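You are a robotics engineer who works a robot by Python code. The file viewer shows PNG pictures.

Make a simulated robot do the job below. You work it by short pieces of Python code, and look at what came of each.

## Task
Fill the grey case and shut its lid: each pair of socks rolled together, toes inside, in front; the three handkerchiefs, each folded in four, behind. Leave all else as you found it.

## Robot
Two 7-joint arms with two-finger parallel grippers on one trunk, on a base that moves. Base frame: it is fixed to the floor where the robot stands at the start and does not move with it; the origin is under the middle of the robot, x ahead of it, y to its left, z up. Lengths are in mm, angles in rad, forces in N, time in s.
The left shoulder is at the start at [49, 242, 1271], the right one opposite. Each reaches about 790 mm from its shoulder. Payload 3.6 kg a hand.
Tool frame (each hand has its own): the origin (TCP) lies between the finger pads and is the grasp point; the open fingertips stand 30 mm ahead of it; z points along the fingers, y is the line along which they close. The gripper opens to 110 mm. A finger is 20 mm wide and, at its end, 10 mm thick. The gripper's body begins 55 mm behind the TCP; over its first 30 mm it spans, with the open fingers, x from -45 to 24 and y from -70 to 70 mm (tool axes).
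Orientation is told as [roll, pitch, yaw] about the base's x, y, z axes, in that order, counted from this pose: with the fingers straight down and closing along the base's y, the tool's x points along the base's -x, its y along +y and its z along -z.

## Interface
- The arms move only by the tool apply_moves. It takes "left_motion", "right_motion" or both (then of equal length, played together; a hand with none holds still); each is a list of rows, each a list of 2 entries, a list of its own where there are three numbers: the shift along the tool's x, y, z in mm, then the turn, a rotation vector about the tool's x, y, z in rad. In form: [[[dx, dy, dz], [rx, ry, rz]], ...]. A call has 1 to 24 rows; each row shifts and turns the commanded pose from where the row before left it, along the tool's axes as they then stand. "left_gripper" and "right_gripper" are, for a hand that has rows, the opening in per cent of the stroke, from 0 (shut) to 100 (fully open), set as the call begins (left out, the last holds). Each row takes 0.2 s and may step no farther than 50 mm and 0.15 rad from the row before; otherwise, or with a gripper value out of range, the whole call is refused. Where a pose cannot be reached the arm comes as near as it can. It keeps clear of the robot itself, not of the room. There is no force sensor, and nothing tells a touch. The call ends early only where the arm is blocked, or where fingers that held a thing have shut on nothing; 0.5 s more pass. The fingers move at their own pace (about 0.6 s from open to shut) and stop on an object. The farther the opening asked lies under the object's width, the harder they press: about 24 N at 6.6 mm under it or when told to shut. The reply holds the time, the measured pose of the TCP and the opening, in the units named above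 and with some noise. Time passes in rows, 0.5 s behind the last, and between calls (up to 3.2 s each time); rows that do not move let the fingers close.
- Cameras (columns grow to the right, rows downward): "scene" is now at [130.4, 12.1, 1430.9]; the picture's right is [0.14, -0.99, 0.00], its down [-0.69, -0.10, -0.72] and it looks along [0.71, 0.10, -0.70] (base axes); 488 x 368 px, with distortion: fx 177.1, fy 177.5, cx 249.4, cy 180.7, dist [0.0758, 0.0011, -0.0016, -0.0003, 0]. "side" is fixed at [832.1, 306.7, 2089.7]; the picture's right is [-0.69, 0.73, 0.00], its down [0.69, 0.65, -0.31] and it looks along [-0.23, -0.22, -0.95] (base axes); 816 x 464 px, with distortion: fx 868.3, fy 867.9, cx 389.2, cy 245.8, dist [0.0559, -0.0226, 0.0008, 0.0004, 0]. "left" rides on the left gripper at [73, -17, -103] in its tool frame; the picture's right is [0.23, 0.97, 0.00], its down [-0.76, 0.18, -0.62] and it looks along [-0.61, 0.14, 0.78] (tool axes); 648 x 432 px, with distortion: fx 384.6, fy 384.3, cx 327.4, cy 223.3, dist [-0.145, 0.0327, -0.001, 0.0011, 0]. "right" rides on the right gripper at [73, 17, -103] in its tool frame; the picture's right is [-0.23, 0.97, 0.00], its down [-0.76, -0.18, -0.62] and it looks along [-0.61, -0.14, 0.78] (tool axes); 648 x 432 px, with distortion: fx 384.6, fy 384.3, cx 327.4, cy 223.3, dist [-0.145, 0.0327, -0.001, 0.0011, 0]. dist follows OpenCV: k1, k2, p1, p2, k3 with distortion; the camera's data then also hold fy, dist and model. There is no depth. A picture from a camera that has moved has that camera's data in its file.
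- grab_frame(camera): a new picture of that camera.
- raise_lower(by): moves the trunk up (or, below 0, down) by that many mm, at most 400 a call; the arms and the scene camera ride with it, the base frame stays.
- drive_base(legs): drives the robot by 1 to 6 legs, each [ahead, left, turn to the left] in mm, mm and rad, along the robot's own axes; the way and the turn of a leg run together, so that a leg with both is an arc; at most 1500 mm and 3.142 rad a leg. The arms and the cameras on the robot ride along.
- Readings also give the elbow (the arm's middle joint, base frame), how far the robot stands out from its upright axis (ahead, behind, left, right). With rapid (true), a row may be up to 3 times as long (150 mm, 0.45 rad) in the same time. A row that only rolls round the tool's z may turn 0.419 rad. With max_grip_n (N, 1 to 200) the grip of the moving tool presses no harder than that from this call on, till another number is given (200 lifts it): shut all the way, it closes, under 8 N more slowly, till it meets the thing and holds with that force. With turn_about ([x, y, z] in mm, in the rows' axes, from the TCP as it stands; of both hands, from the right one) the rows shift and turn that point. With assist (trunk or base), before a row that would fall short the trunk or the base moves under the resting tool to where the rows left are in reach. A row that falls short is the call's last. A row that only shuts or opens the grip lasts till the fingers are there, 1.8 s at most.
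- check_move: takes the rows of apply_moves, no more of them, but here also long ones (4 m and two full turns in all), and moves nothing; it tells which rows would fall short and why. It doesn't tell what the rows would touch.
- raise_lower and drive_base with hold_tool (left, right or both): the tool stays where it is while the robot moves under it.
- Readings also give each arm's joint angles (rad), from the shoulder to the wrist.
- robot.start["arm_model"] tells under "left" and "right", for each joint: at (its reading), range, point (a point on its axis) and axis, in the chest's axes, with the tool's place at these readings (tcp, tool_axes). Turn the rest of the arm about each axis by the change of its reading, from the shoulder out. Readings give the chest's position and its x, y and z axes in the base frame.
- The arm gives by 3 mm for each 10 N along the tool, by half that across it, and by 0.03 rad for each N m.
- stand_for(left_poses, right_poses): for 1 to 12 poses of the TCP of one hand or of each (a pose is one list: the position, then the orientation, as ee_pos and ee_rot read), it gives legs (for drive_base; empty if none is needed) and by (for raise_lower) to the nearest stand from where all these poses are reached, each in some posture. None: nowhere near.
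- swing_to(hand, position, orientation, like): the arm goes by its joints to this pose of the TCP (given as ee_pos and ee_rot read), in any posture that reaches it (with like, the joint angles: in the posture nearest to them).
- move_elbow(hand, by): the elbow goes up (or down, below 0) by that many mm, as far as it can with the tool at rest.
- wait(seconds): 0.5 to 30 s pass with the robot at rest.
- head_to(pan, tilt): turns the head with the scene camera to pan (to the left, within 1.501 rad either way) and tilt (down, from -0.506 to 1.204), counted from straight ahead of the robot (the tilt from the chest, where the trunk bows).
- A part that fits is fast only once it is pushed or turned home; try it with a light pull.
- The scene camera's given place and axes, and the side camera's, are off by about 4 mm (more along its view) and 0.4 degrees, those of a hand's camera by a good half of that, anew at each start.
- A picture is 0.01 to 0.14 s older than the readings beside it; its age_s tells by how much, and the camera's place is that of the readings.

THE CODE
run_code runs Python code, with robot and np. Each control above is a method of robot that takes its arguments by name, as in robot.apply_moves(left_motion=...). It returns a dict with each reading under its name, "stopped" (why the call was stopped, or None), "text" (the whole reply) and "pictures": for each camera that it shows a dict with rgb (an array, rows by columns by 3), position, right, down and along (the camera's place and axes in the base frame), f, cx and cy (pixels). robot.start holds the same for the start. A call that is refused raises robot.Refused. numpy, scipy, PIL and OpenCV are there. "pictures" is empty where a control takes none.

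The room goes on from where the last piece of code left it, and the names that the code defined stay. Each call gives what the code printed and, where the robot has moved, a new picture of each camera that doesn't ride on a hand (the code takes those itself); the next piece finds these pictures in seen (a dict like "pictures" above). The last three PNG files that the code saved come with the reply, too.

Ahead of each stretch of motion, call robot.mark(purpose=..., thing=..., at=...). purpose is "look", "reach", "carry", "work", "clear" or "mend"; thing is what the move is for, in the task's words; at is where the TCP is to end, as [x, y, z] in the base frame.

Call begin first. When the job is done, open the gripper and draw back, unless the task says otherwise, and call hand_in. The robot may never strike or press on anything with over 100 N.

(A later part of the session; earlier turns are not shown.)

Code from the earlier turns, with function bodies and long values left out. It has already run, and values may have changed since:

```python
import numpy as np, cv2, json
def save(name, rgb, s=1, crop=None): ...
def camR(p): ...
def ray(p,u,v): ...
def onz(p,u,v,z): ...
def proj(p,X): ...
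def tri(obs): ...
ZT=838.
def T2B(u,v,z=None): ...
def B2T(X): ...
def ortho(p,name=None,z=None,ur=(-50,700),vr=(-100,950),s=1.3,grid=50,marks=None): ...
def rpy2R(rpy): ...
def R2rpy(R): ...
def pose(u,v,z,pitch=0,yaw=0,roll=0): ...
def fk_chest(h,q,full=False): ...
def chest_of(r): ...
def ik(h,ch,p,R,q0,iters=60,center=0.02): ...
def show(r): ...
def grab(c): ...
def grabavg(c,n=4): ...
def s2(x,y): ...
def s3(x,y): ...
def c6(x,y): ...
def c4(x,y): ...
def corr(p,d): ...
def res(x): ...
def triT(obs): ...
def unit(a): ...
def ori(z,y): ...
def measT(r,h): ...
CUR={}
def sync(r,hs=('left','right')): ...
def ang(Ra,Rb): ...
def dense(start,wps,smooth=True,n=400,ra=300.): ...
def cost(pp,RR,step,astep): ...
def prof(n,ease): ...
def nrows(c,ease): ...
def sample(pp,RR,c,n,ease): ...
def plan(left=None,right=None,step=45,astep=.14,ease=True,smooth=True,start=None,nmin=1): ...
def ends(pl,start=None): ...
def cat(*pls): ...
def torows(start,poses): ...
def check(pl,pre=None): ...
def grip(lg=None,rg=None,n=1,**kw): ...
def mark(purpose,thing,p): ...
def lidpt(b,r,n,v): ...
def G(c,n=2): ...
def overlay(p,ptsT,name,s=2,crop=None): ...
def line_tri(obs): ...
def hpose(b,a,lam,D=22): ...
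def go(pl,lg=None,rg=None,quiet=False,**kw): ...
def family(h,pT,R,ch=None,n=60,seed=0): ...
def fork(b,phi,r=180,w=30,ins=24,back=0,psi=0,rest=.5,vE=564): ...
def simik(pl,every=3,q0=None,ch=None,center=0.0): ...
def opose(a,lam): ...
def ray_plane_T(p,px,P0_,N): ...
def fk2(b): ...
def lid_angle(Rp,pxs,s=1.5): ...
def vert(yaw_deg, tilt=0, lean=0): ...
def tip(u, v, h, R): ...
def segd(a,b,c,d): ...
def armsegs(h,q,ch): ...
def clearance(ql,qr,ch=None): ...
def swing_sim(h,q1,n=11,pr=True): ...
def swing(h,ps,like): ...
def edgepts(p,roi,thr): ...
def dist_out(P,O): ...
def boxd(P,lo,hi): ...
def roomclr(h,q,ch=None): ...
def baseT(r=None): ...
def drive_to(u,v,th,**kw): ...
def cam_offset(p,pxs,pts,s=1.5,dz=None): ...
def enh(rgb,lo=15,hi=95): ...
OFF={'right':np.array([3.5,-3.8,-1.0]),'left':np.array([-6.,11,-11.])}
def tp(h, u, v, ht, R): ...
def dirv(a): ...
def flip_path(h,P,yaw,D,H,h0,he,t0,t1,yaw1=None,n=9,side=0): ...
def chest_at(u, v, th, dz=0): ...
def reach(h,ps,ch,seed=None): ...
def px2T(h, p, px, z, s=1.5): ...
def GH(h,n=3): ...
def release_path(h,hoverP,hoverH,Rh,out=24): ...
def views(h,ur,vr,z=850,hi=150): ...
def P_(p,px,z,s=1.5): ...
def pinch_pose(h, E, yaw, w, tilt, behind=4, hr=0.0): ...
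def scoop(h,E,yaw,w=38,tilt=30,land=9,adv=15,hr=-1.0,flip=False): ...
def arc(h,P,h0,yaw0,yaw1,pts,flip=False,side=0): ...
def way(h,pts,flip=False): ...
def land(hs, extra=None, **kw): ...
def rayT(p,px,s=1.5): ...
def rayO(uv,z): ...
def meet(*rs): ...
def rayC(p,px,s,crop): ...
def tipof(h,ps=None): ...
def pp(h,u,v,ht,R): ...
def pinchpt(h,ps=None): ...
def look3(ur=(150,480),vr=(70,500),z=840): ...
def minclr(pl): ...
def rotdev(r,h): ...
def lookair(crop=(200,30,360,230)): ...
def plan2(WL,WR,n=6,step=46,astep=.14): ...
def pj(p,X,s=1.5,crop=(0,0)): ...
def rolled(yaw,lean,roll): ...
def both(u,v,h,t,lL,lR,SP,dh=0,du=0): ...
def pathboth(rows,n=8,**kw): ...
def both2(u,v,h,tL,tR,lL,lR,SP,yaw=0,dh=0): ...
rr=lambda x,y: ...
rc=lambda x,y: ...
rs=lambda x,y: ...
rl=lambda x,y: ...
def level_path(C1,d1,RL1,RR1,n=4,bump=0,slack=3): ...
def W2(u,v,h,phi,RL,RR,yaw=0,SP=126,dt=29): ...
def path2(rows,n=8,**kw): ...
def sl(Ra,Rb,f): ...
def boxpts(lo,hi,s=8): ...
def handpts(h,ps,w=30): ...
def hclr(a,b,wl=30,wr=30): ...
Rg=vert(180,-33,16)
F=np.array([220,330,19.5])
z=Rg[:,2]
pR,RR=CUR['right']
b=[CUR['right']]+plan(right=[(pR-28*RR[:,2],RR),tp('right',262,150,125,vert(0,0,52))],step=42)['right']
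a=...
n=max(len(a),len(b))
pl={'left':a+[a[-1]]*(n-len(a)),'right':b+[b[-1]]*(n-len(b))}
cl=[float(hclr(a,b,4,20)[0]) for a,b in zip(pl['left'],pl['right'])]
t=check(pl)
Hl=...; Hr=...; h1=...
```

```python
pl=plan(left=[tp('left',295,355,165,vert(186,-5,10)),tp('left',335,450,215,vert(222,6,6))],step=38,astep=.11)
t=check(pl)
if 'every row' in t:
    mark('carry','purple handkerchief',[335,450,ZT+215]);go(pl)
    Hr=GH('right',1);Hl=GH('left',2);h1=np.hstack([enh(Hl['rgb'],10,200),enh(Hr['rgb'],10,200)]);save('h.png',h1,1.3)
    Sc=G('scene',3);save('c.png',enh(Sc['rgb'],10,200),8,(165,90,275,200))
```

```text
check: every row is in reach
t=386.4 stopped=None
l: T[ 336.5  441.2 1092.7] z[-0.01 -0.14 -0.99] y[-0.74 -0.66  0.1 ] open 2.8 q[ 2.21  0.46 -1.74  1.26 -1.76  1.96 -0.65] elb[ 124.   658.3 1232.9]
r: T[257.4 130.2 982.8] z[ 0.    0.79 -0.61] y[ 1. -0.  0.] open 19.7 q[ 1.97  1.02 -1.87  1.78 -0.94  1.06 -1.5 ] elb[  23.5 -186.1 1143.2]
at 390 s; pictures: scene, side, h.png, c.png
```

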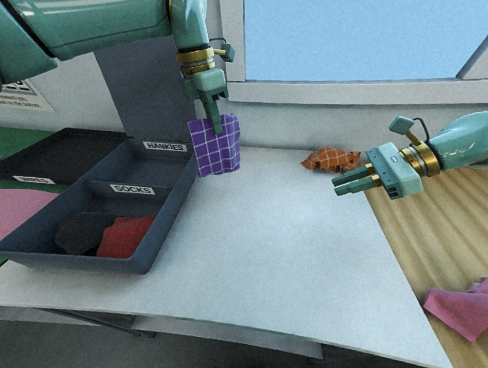

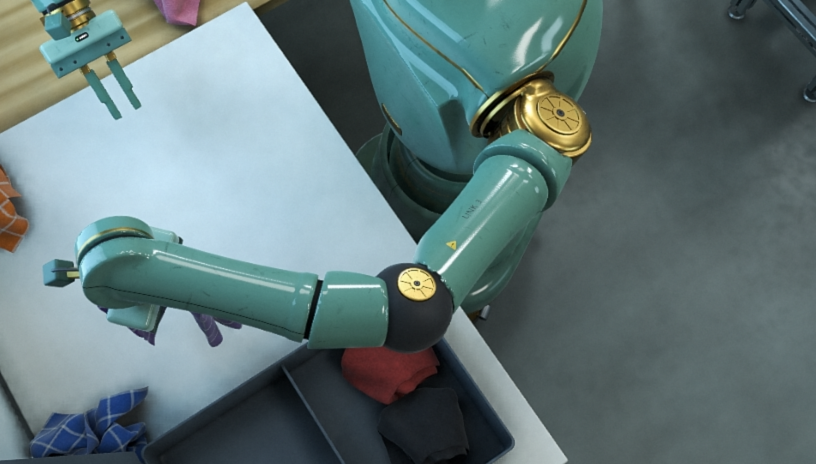

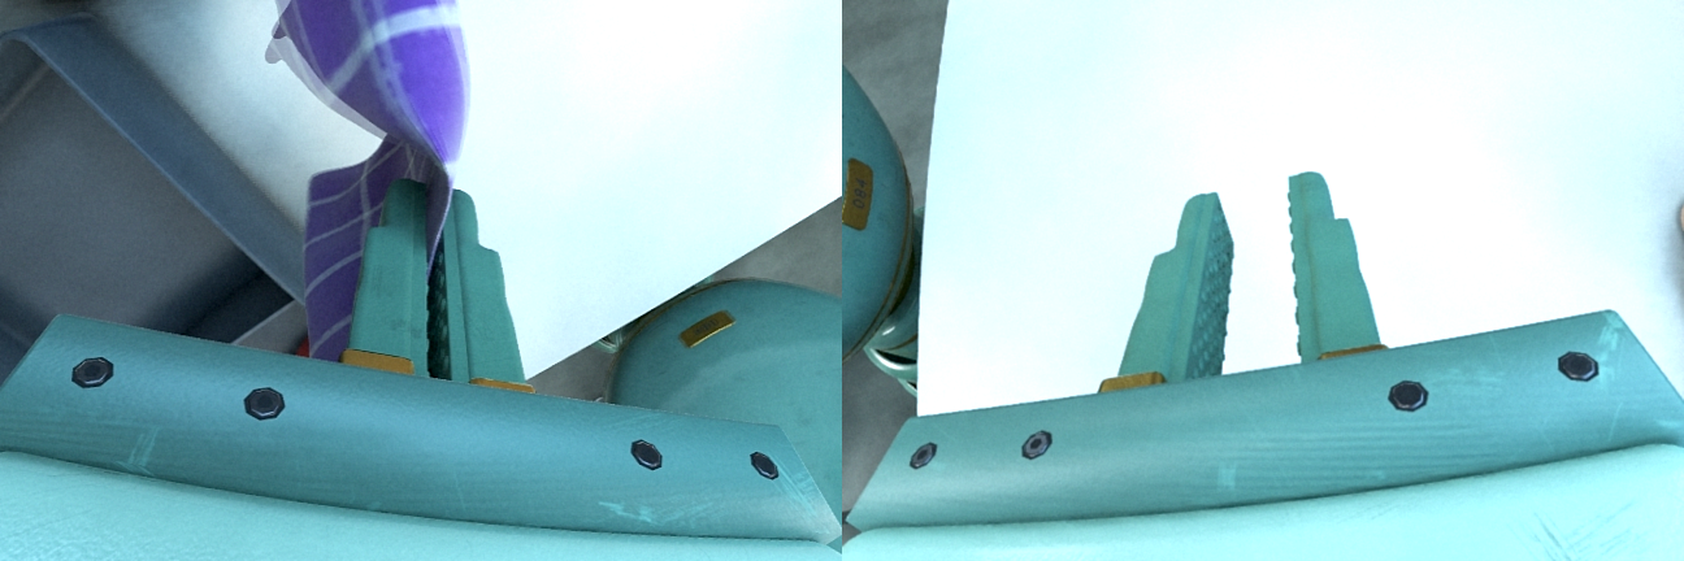

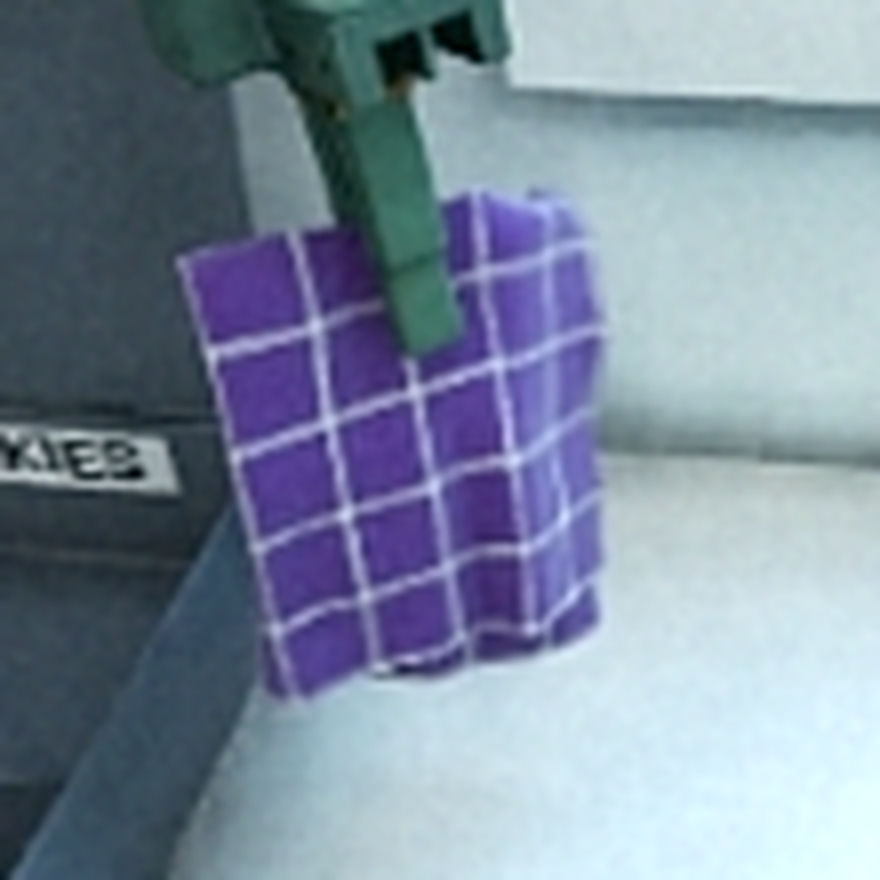

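```python
OFF['left']=np.array([-8,10,-10.5])
pl=plan(left=[tp('left',345,525,248,vert(245,3,6)),tp('left',350,660,243,vert(268,0,6)),tp('left',350,770,205,vert(270,0,6)),tp('left',350,793,150,vert(270,0,6))],step=40,astep=.11)
t=check(pl);simik(pl,3)
if 'every row' in t:
    mark('carry','purple handkerchief',[350,793,ZT+150]);go(pl)
    for i in range(3):Hl=GH('left',1)
    save('l.png',enh(Hl['rgb'],5,170),1.5)
    Sc=G('scene',3);save('c.png',enh(Sc['rgb'],5,150),6,(60,70,230,230))
```

```text
check: every row is in reach
l 0 [ 339.  451. 1102.] [ 2.23  0.47 -1.74  1.26 -1.76  1.97 -0.61] err 0.0 0.0 elb [ 121.  662. 1236.]
l 3 [ 351.  514. 1126.] [ 2.3   0.56 -1.8   1.23 -1.83  2.03 -0.44] err 0.0 0.0 elb [ 103.  688. 1248.]
l 6 [ 355.  616. 1123.] [ 2.34  0.72 -1.89  1.22 -1.92  2.06 -0.34] err 0.0 0.0 elb [  76.  731. 1244.]
l 9 [ 355.  728. 1102.] [ 2.35  0.85 -1.97  1.1  -1.97  2.04 -0.48] err 0.0 0.0 elb [  55.  764. 1227.]
l 12 [ 355.  783. 1028.] [ 2.2   0.96 -1.96  1.09 -1.95  1.87 -0.48] err 0.0 0.0 elb [  47.  787. 1189.]
t=392.8 stopped=None
l: T[ 354.3  783.3 1026.7] z[ 0.11 -0.   -0.99] y[ 0. -1.  0.] open 2.8 q[ 2.2   0.96 -1.95  1.09 -1.96  1.87 -0.48] elb[  45.7  788.3 1186.9]
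r: T[257.3 130.3 982.9] z[ 0.    0.79 -0.61] y[ 1. -0.  0.] open 19.7 q[ 1.97  1.02 -1.87  1.78 -0.94  1.06 -1.5 ] elb[  23.5 -186.1 1143.2]
at 394 s; pictures: scene, side, l.png, c.png
```

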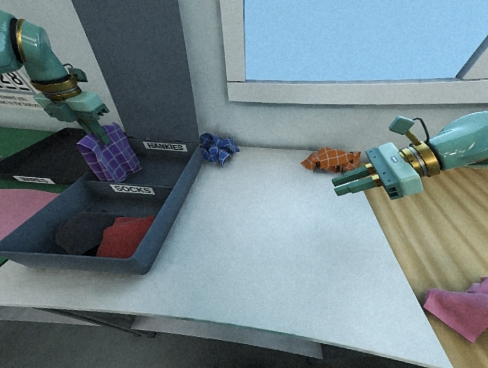

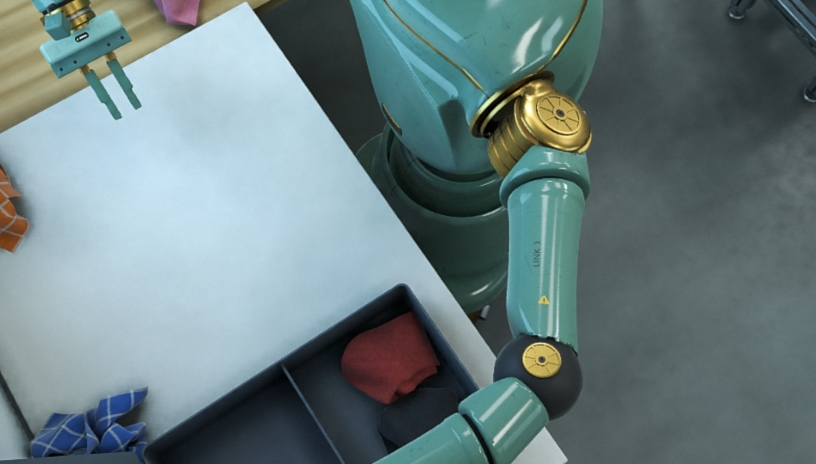

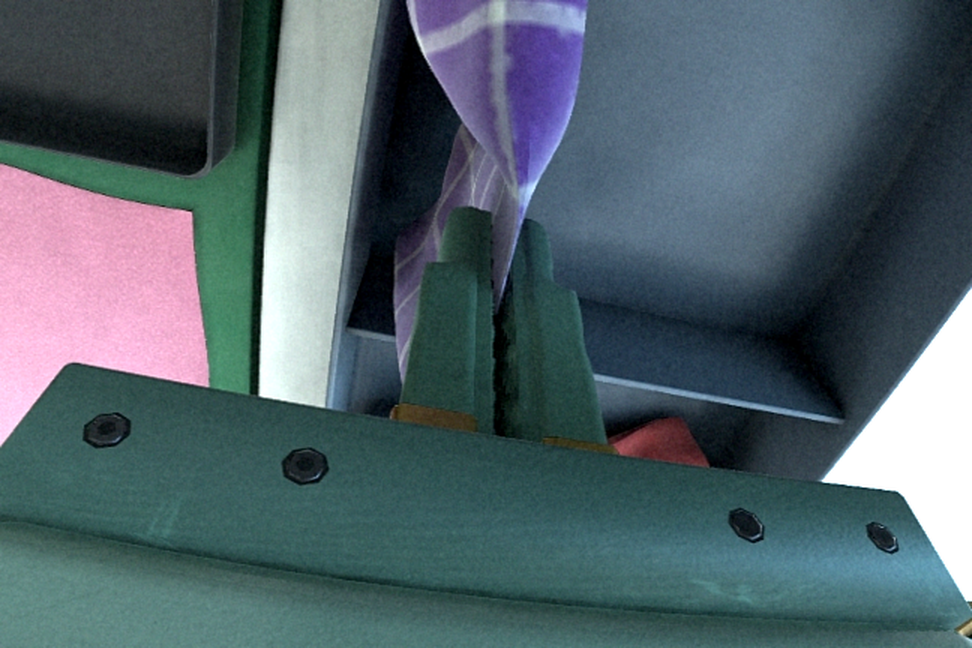

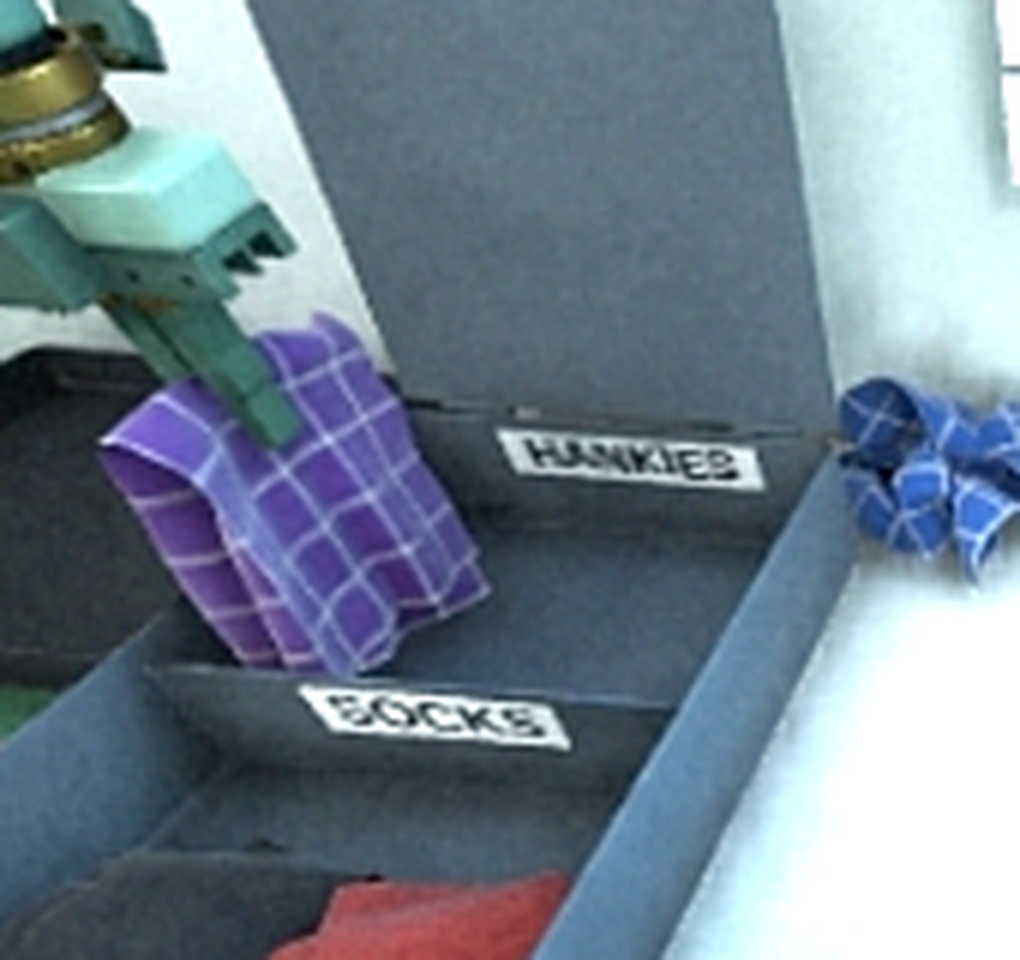

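```python
pl=plan(left=[tp('left',351,778,127,vert(270,-3,6)),tp('left',352,745,106,vert(270,-7,6)),tp('left',353,710,76,vert(270,-11,6)),tp('left',353,684,44,vert(270,-13,7)),tp('left',353,668,19,vert(270,-13,7))],step=26)
X=handpts('left',pl['left'][-1],30);m=X[:,2]-ZT<92;print(X[m].min(0),X[m].max(0))
t=check(pl);simik(pl,3)
if 'every row' in t:
    mark('carry','purple handkerchief',[353,668,ZT+19]);go(pl)
    Hl=GH('left',3);save('l.png',enh(Hl['rgb'],5,150),1.5)
    Sc=G('scene',3);save('c.png',enh(Sc['rgb'],5,150),6,(60,70,230,230))
```

```text
[296.91017223 579.38643447 850.18876524] [366.46221345 692.63339799 929.81669184]
check: every row is in reach
l 0 [ 355.  776. 1016.] [ 2.18  0.96 -1.95  1.14 -1.97  1.84 -0.43] err 0.0 0.0 elb [  47.  788. 1184.]
l 3 [357. 720. 976.] [ 2.12  0.92 -1.96  1.34 -2.07  1.76 -0.14] err 0.0 0.0 elb [  61.  778. 1175.]
l 6 [357. 670. 926.] [ 2.02  0.84 -1.96  1.45 -2.16  1.69  0.1 ] err 0.0 0.0 elb [  82.  761. 1159.]
l 8 [357. 651. 897.] [ 1.95  0.81 -1.95  1.46 -2.17  1.64  0.19] err 0.0 0.0 elb [  92.  753. 1146.]
t=396.2 stopped=None
l: T[358.1 651.3 896.1] z[ 0.12  0.22 -0.97] y[ 0.   -0.98 -0.22] open 2.8 q[ 1.94  0.81 -1.94  1.46 -2.18  1.64  0.18] elb[  91.4  753.  1144.1]
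r: T[257.2 130.3 982.9] z[ 0.    0.79 -0.61] y[ 1. -0.  0.] open 19.7 q[ 1.97  1.02 -1.87  1.78 -0.94  1.06 -1.5 ] elb[  23.5 -186.1 1143.2]
at 396 s; pictures: scene, side, l.png, c.png
```

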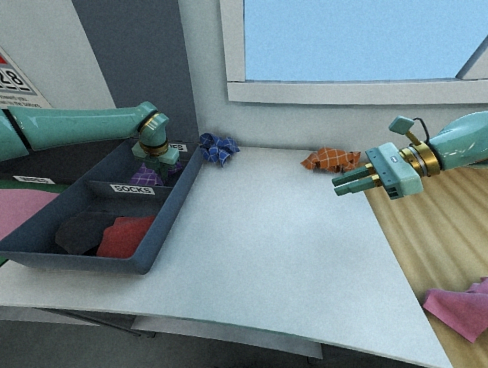

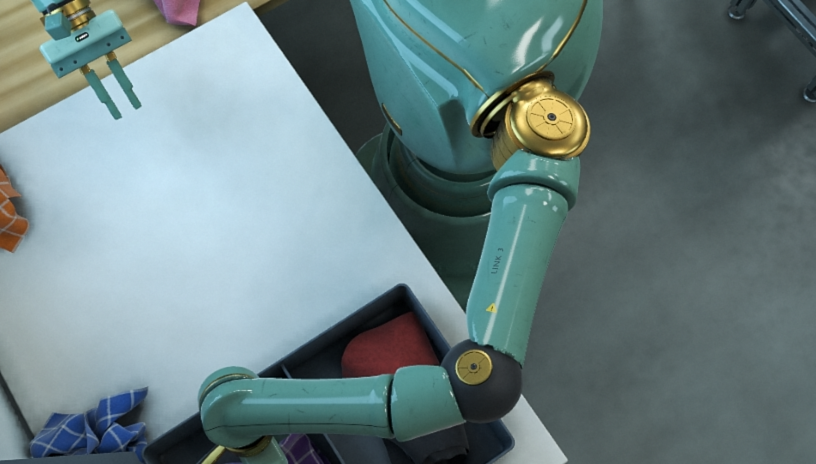

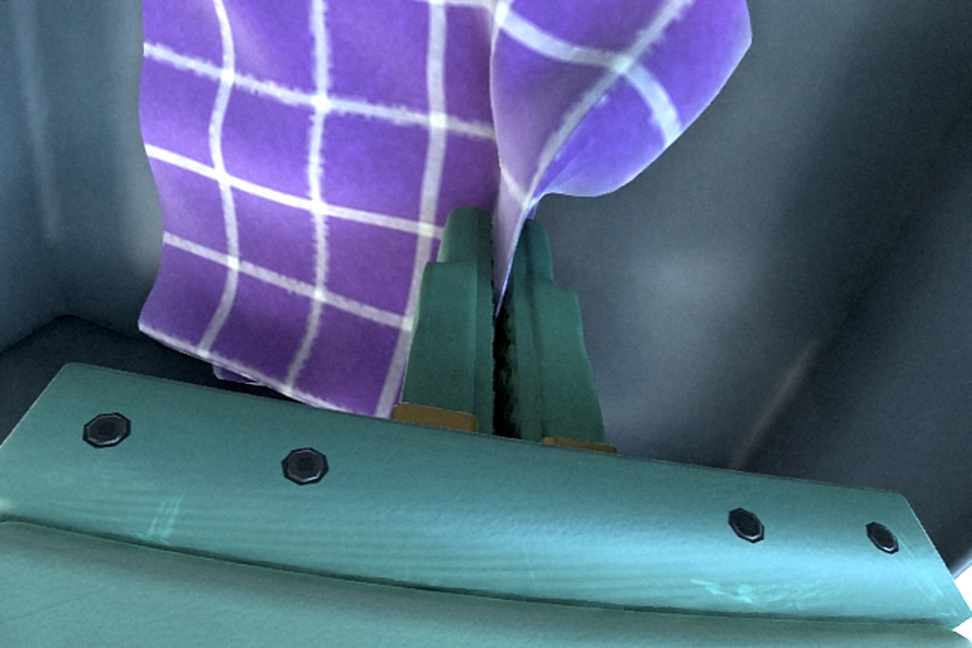

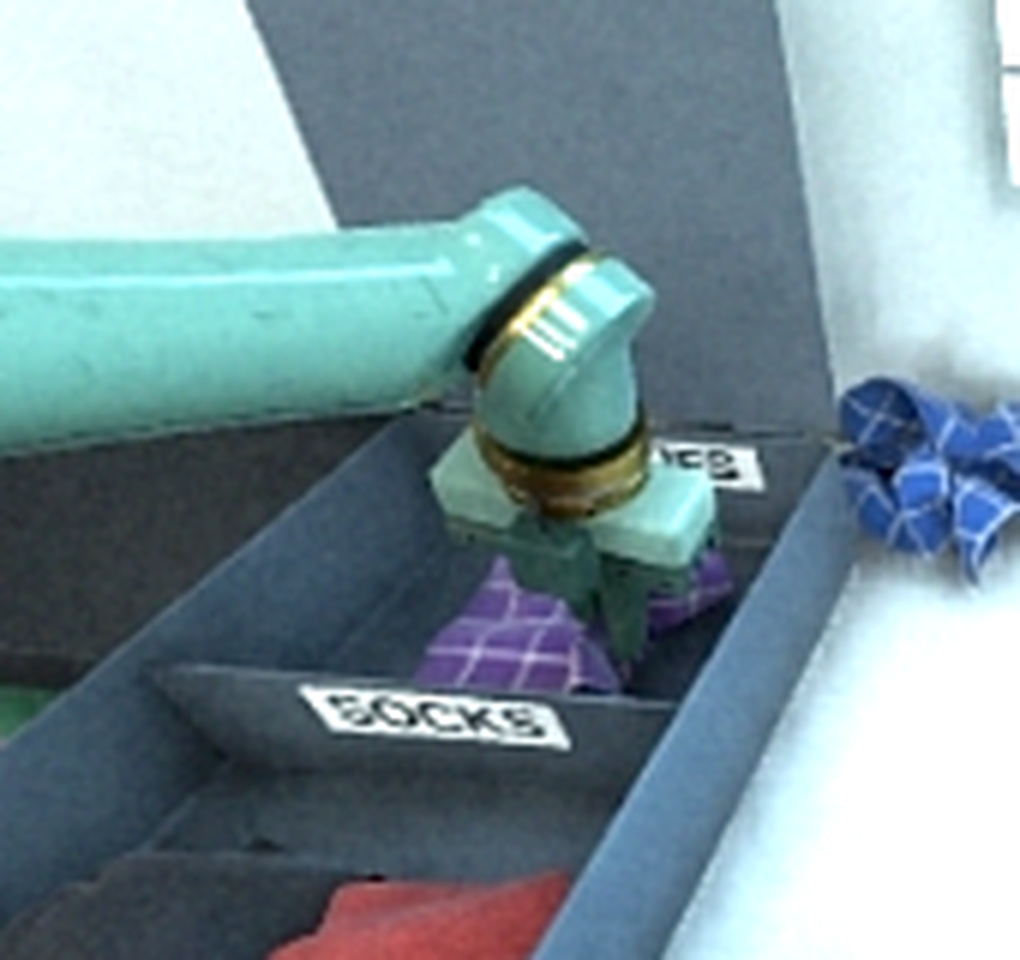

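```python
pL,RL=CUR['left']
pl=plan(left=[(pL-50*RL[:,2],RL),tp('left',372,640,135,vert(268,-6,9)),tp('left',392,600,185,vert(265,-10,14))],step=34)
pl['left']=[CUR['left']]+pl['left']
t=check(pl)
if 'every row' in t:
    mark('clear','purple handkerchief',[392,600,ZT+185]);go(pl,lg=28)
    Hl=GH('left',4);save('l.png',enh(Hl['rgb'],5,150),1.5)
    Sc=G('scene',3);save('c.png',enh(Sc['rgb'],5,150),6,(90,70,260,230))
```

```text
check: every row is in reach
t=398.5 stopped=None
l: T[ 393.4  585.7 1061.3] z[ 0.26  0.14 -0.96] y[-0.08 -0.98 -0.17] open 27.7 q[ 2.22  0.65 -1.88  1.34 -2.08  1.81 -0.  ] elb[ 100.2  713.2 1221. ]
r: T[257.4 130.1 982.7] z[ 0.    0.79 -0.61] y[ 1. -0.  0.] open 19.7 q[ 1.96  1.02 -1.87  1.78 -0.94  1.06 -1.5 ] elb[  23.5 -186.1 1143.2]
at 399 s; pictures: scene, side, l.png, c.png
```

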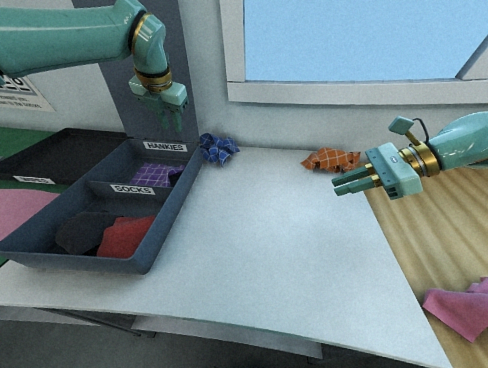

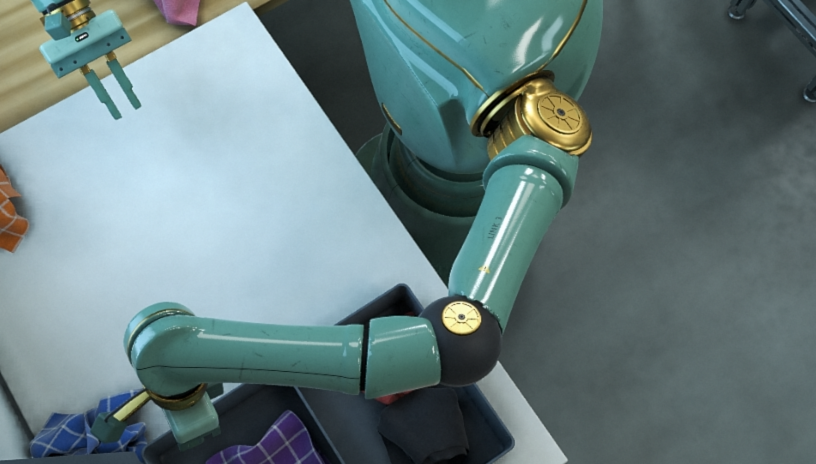

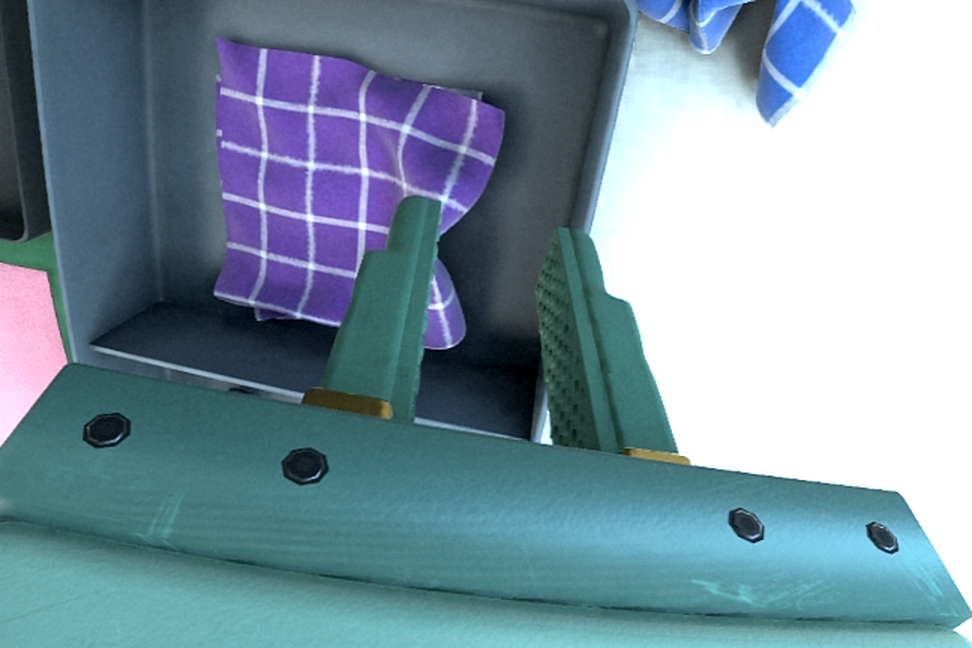

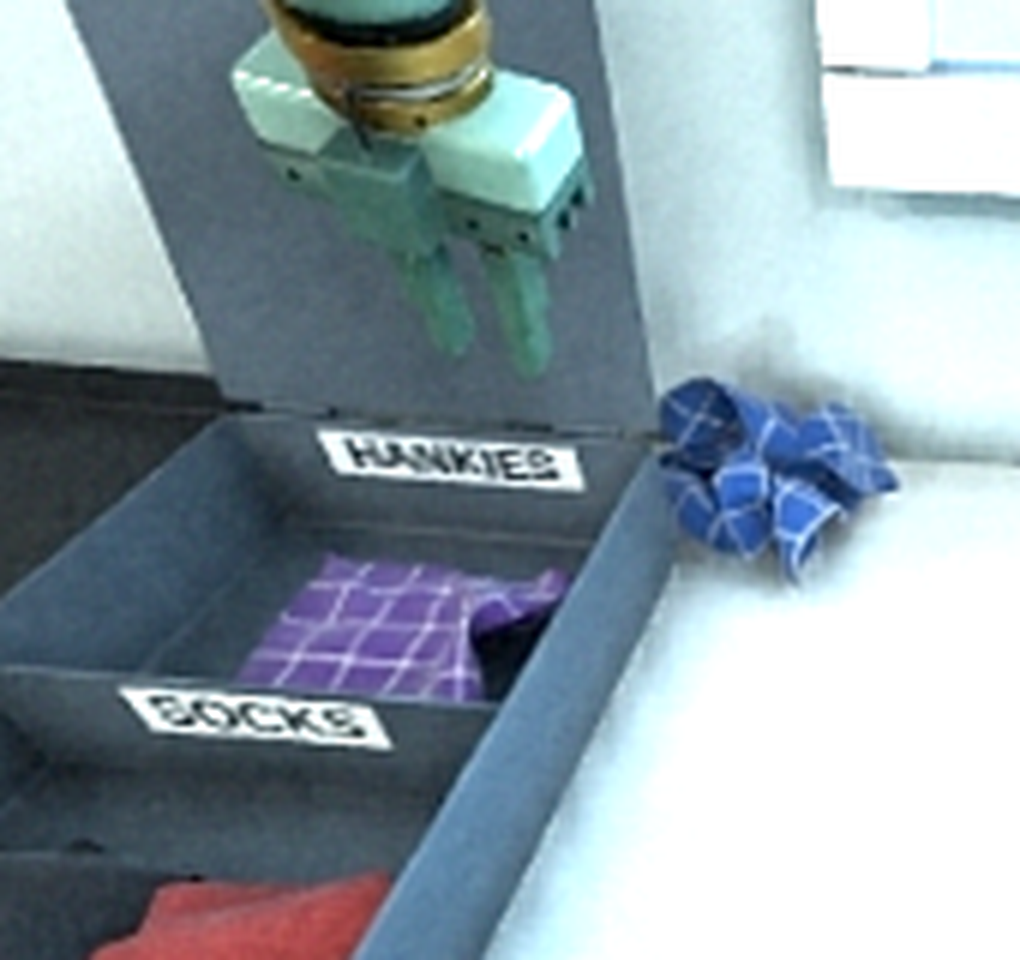

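```python
Hl=GH('left',6);save('l.png',enh(Hl['rgb'],5,150),4,(120,0,380,260))
Ss=G('side',5);save('s.png',enh(Ss['rgb'],5,130),4,(20,350,360,464))
Sc=G('scene',6);save('c.png',enh(Sc['rgb'],5,130),12,(120,150,205,205))
for px in[(217,38),(214,296),(262,320),(465,345),(504,112),(483,93),(440,232),(405,185)]:print(px,P_(Hl,px,ZT+8).round(),P_(Hl,px,ZT+35).round())
```

```text
(217, 38) [442. 783. 846.] [441. 767. 873.]
(214, 296) [285. 788. 846.] [297. 772. 873.]
(262, 320) [274. 754. 846.] [287. 740. 873.]
(465, 345) [282. 620. 846.] [295. 618. 873.]
(504, 112) [421. 617. 846.] [422. 614. 873.]
(483, 93) [429. 629. 846.] [429. 626. 873.]
(440, 232) [350. 643. 846.] [357. 639. 873.]
(405, 185) [374. 666. 846.] [379. 660. 873.]
at 399 s; pictures: l.png, s.png, c.png
```

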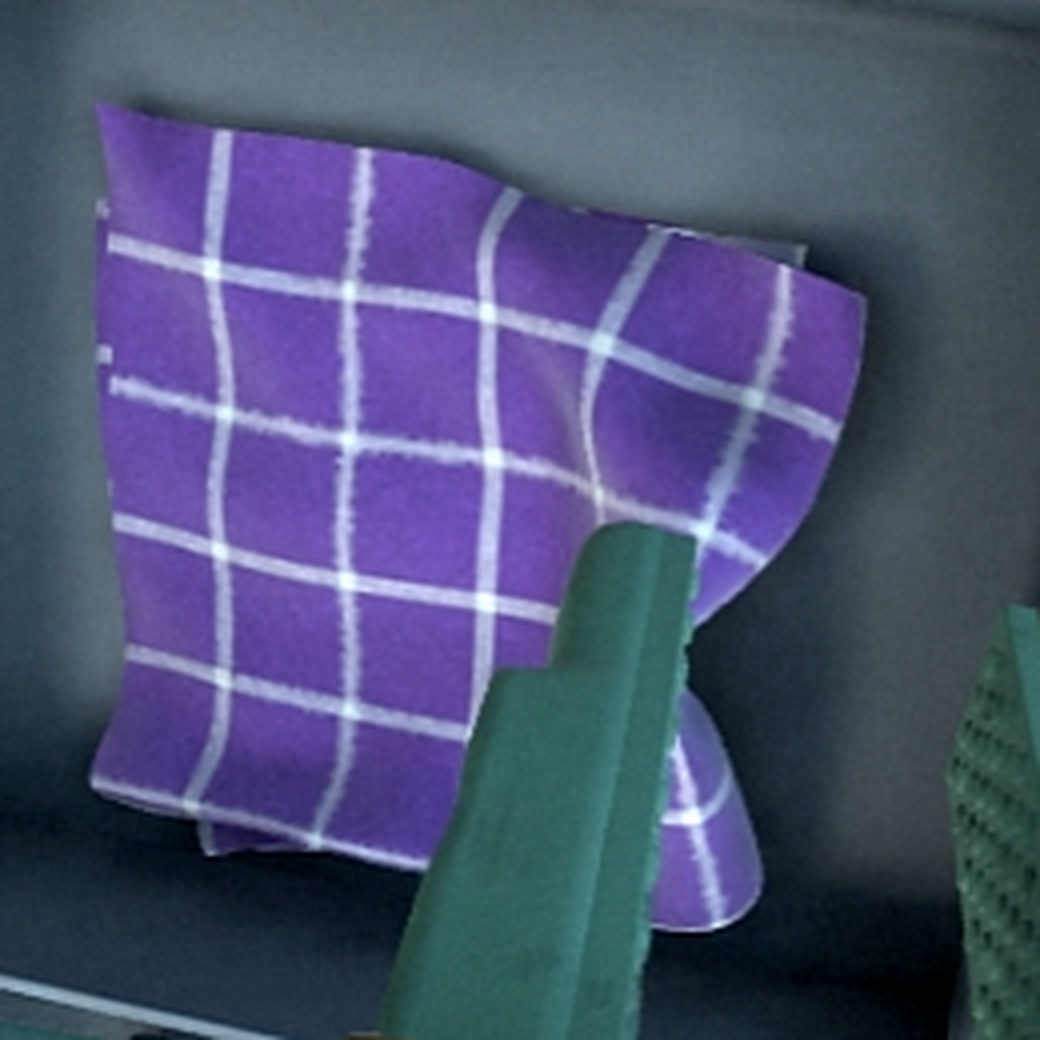

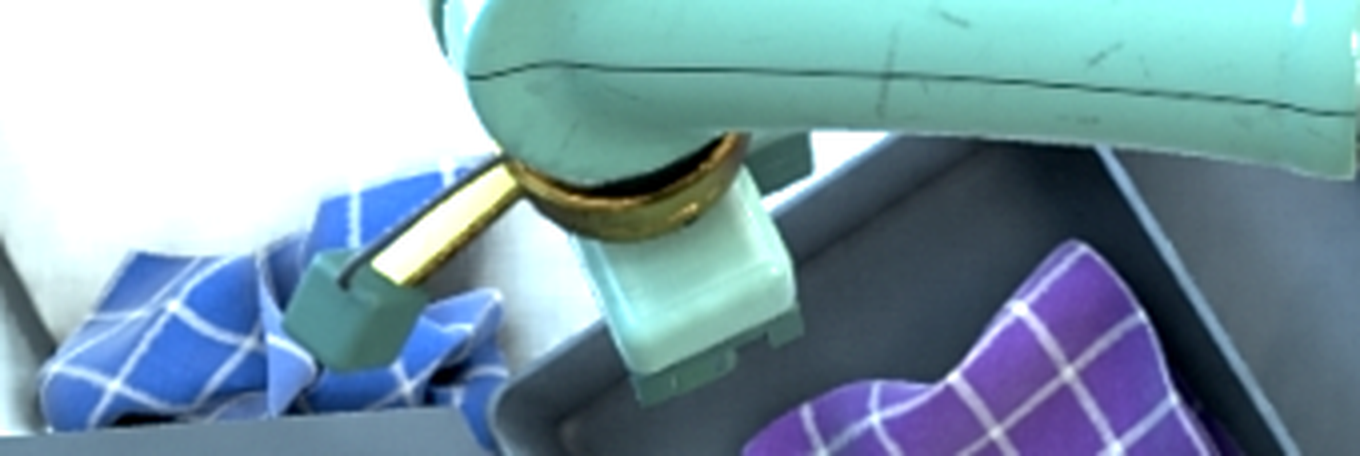

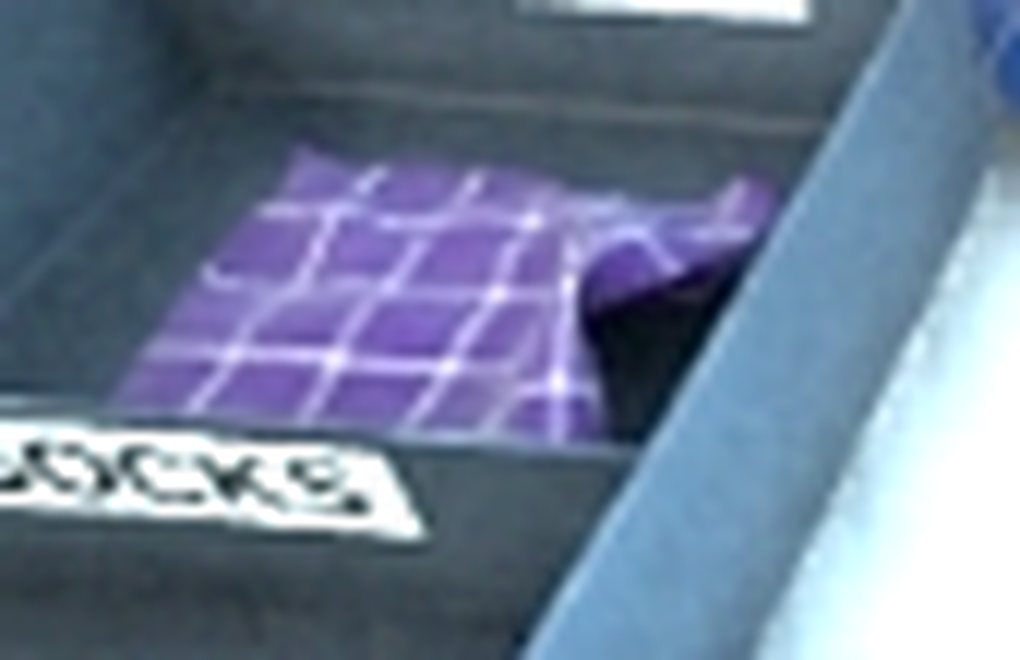

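```python
cl_=(120,0,380,260);cs=(20,350,360,464);cc=(120,150,205,205)
print(meet(rayC(Hl,(703,530),4,cl_),rayC(Ss,(878,418),4,cs)),meet(rayC(Hl,(703,530),4,cl_),rayC(Sc,(635,232),12,cc)))
print(meet(rayC(Hl,(688,650),4,cl_),rayC(Ss,(950,382),4,cs)),meet(rayC(Ss,(950,382),4,cs),rayC(Sc,(585,310),12,cc)))
print(meet(rayC(Hl,(688,817),4,cl_),rayC(Ss,(1022,308),4,cs)),meet(rayC(Hl,(760,400),4,cl_),rayC(Sc,(735,228),12,cc)))
print(meet(rayC(Ss,(1070,375),4,cs),rayC(Sc,(557,385),12,cc)))
```

```text
(array([373.9, 637.4,  38.2]), [1.5, 1.5]) (array([375.4, 638.2,  41. ]), [0.4, 0.4])
(array([347.9, 639.1,  29.9]), [1.3, 1.3]) (array([345.8, 640.1,  38.1]), [0.8, 0.8])
(array([314.6, 633.3,  37.7]), [2.2, 2.2]) (array([400.9, 629.5,  21.4]), [3.8, 3.8])
(array([319. , 650.8,  25.5]), [10.4, 10.4])
at 399 s; pictures: none, as the robot has not moved
```

```python
Rp=vert(268,-3,7)
pl=plan(left=[tp('left',362,640,115,Rp),tp('left',357,647,55,Rp),tp('left',356,643,16,Rp)],step=38)
pl['left']+=[tp('left',356,636,14,Rp)]
X=handpts('left',pl['left'][-1],4);m=X[:,2]-ZT<92;print(X[m].min(0),X[m].max(0),X[X[:,1]<575][:,2].min()-ZT)
up=plan(left=[tp('left',362,632,110,Rp),tp('left',385,590,165,vert(262,-8,14))],step=42,start={'left':pl['left'][-1]})
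pl['left']+=up['left']
t=check(pl)
if 'every row' in t:
    mark('work','purple handkerchief',[356,640,ZT+14]);go(pl,lg=4)
    Hl=GH('left',4);save('l.png',enh(Hl['rgb'],5,150),1.5)
    Sc=G('scene',6);save('c.png',enh(Sc['rgb'],5,130),12,(120,150,205,205))
```

```text
[298.42635262 563.22545683 850.15494527] [366.33540927 653.78643021 929.88437057] 89.11068004530648
check: every row is in reach
t=401.3 stopped=None
l: T[ 385.8  577.8 1041.5] z[ 0.26  0.1  -0.96] y[-0.14 -0.98 -0.14] open 3.5 q[ 2.17  0.69 -1.84  1.41 -2.08  1.78  0.  ] elb[  98.7  723.1 1206.9]
r: T[257.4 130.3 982.6] z[-0.    0.79 -0.61] y[1. 0. 0.] open 19.7 q[ 1.96  1.02 -1.87  1.78 -0.94  1.06 -1.5 ] elb[  23.5 -186.1 1143.2]
at 401 s; pictures: scene, side, l.png, c.png
```

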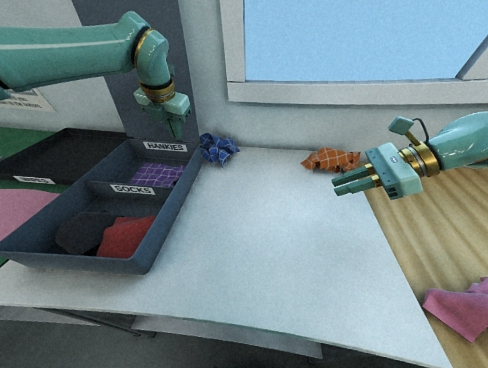

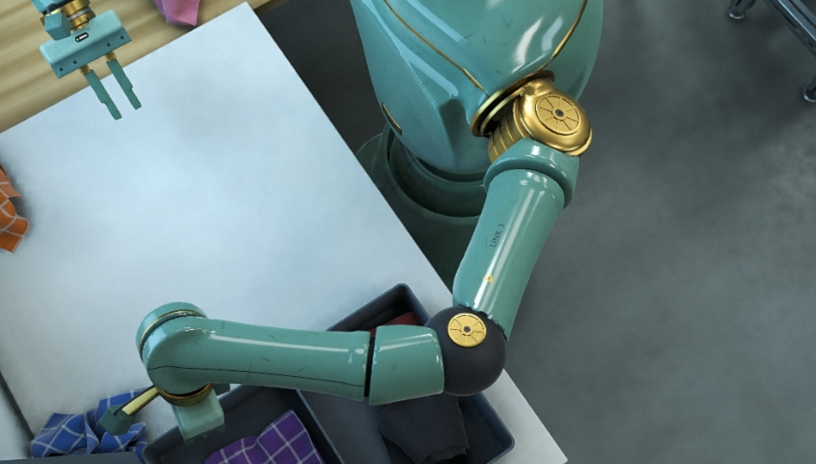

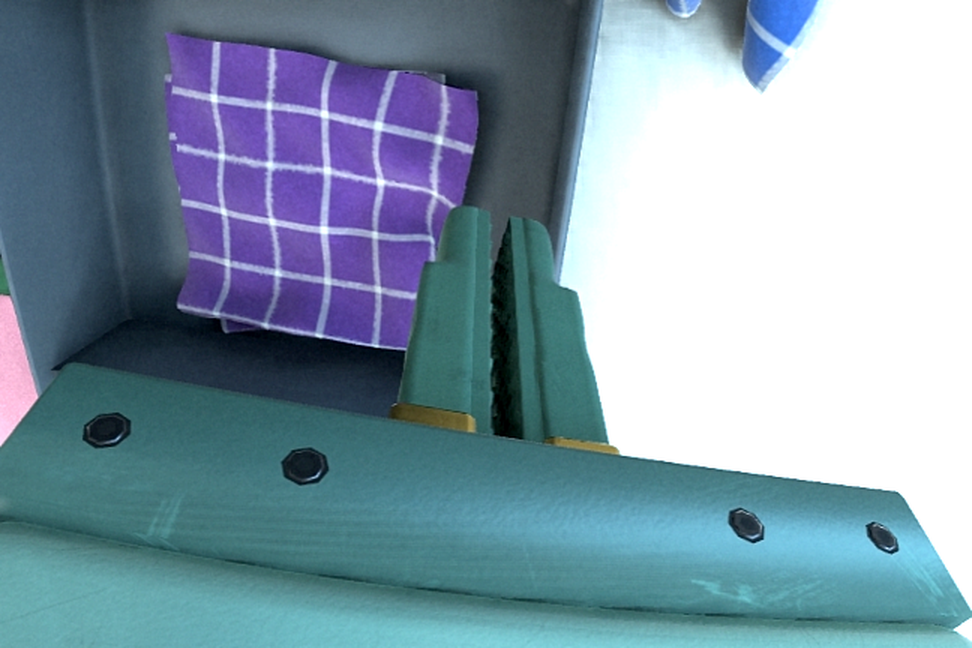

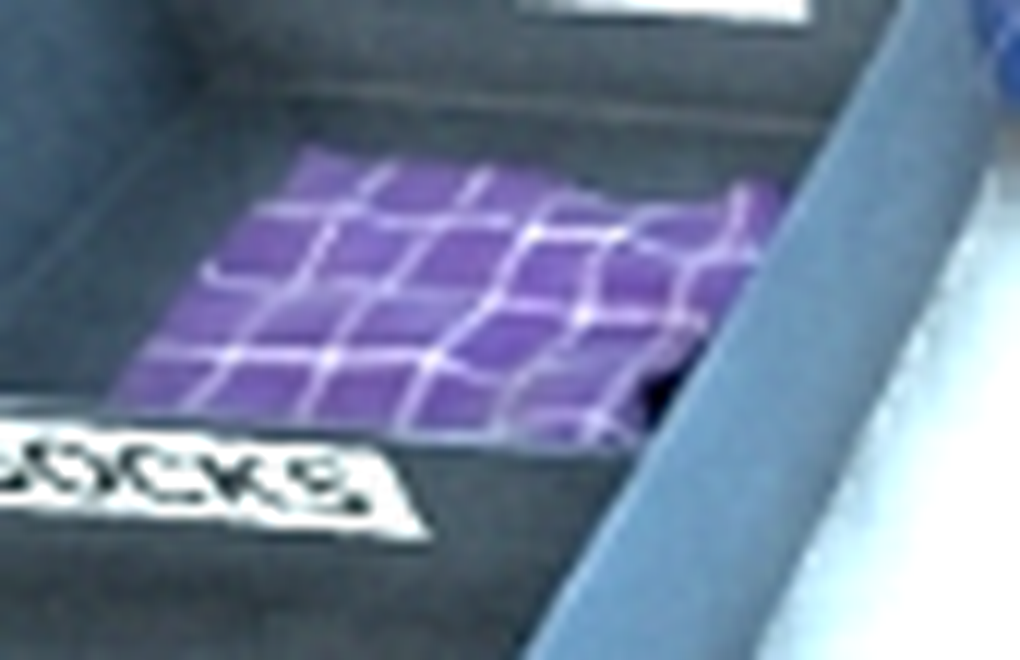

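```python
Sc=G('scene',6);cc=(190,120,250,175);save('c.png',enh(Sc['rgb'],5,170),16,cc)
Ss=G('side',5);cs=(20,370,170,464);save('s.png',enh(Ss['rgb'],5,170),7,cs)
Hl=GH('left',5);cl_=(430,0,600,90);save('l.png',enh(Hl['rgb'],5,200),6,cl_)
```

```text
at 401 s; pictures: c.png, s.png, l.png
```

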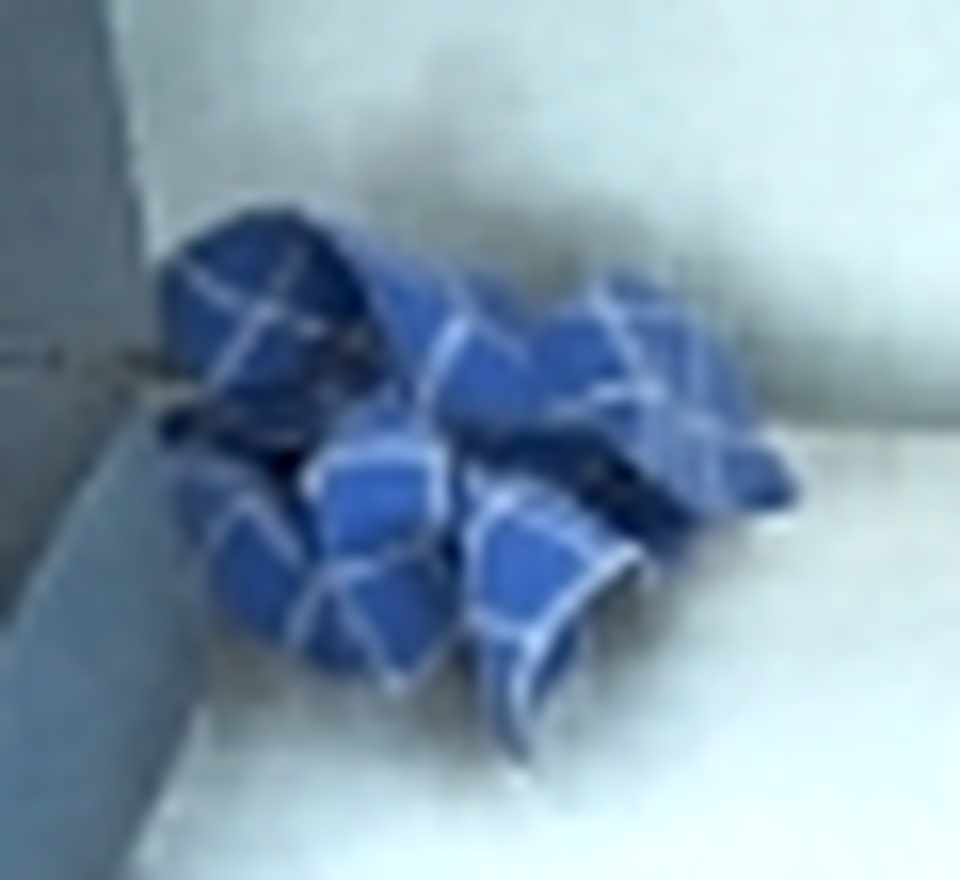

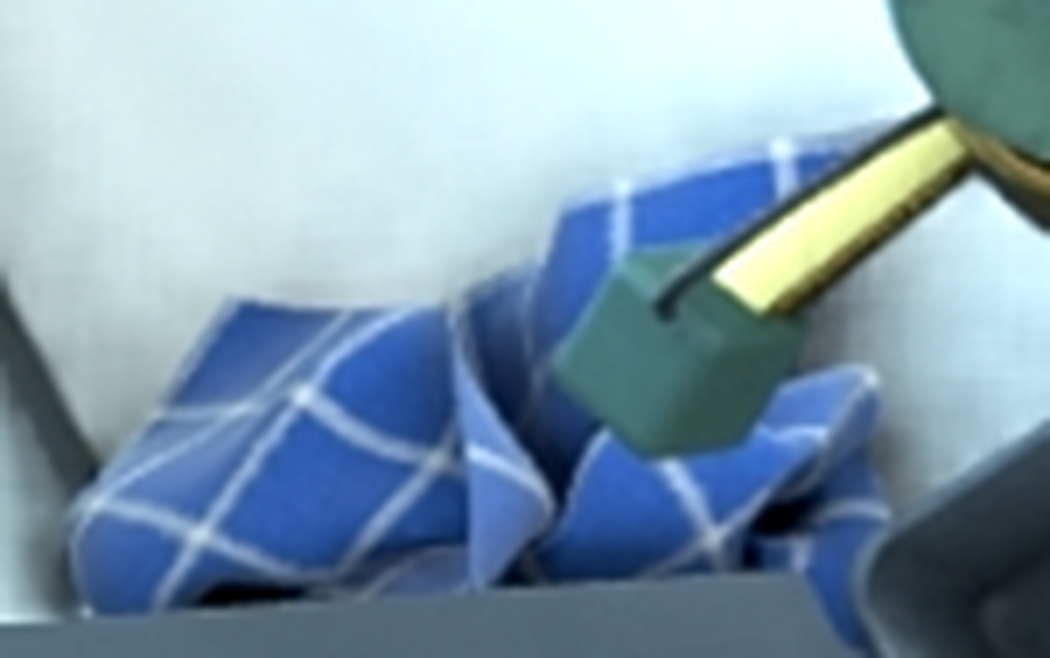

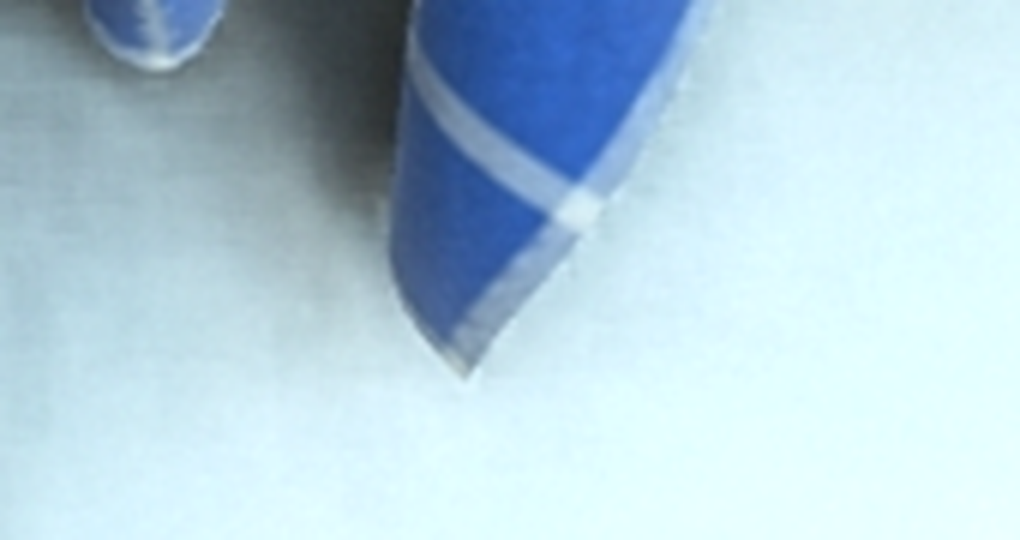

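```python
rl=lambda x,y:rayC(Hl,(x,y),6,cl_);rc=lambda x,y:rayC(Sc,(x,y),16,cc);rs=lambda x,y:rayC(Ss,(x,y),7,cs)
print('tip',meet(rl(465,382),rc(522,785)))
print('h1',meet(rl(580,207),rc(535,637)),meet(rl(580,207),rs(783,147)),meet(rc(535,637),rs(783,147)))
print('h2',meet(rc(632,552),rs(622,188)))
print('l1',meet(rl(410,55),rc(468,618)),'edge',meet(rl(392,265),rc(490,725)))
print(P_(Hl,(430*6+465,382),839,6))
```

```text
tip (array([433.3, 478.7,  11.5]), [3.7, 3.7])
h1 (array([452.8, 478.3,  39.2]), [2.1, 2.1]) (array([449.4, 490.2,  74. ]), [0.8, 0.8]) (array([454.3, 480.2,  36.8]), [0.5, 0.5])
h2 (array([486.3, 466.7,  36.8]), [3.0, 3.0])
l1 (array([466.4, 498. ,  32.7]), [2.4, 2.4]) edge (array([446.1, 490.3,  16.9]), [1.8, 1.8])
[435.73224    471.64039712 839.        ]
at 401 s; pictures: none, as the robot has not moved
```

```python
OFF['left']=np.array([-5,12,-12.])
Rg=vert(283,0,25);F=np.array([454,484.5,13.]);z=Rg[:,2]
pl=plan(left=[tp('left',392,515,140,vert(272,-3,20)),tp('left',*(F-62*z),Rg),tp('left',*F,Rg)],step=34)
X=np.vstack([handpts('left',p,44) for p in pl['left']]);m=(X[:,2]-ZT<92);print(X[m][:,1].max())
t=check(pl)
if 'every row' in t and X[m][:,1].max()<558:
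    mark('reach','blue handkerchief',F+[0,0,ZT]);go(pl,lg=44)
    Hl=GH('left',2);save('l.png',enh(Hl['rgb'],5,200),1.5)
```

```text
544.2428231090893
check: every row is in reach
t=404.1 stopped=None
l: T[446.8 470.7 890.6] z[ 0.41  0.09 -0.91] y[ 0.22 -0.97  0.  ] open 43.4 q[ 1.79  0.4  -1.77  1.21 -2.31  1.4   0.76] elb[ 153.1  640.9 1113.2]
r: T[257.3 130.3 982.8] z[ 0.    0.79 -0.61] y[ 1. -0.  0.] open 19.7 q[ 1.96  1.02 -1.87  1.78 -0.94  1.06 -1.5 ] elb[  23.5 -186.1 1144.1]
at 404 s; pictures: scene, side, l.png
```

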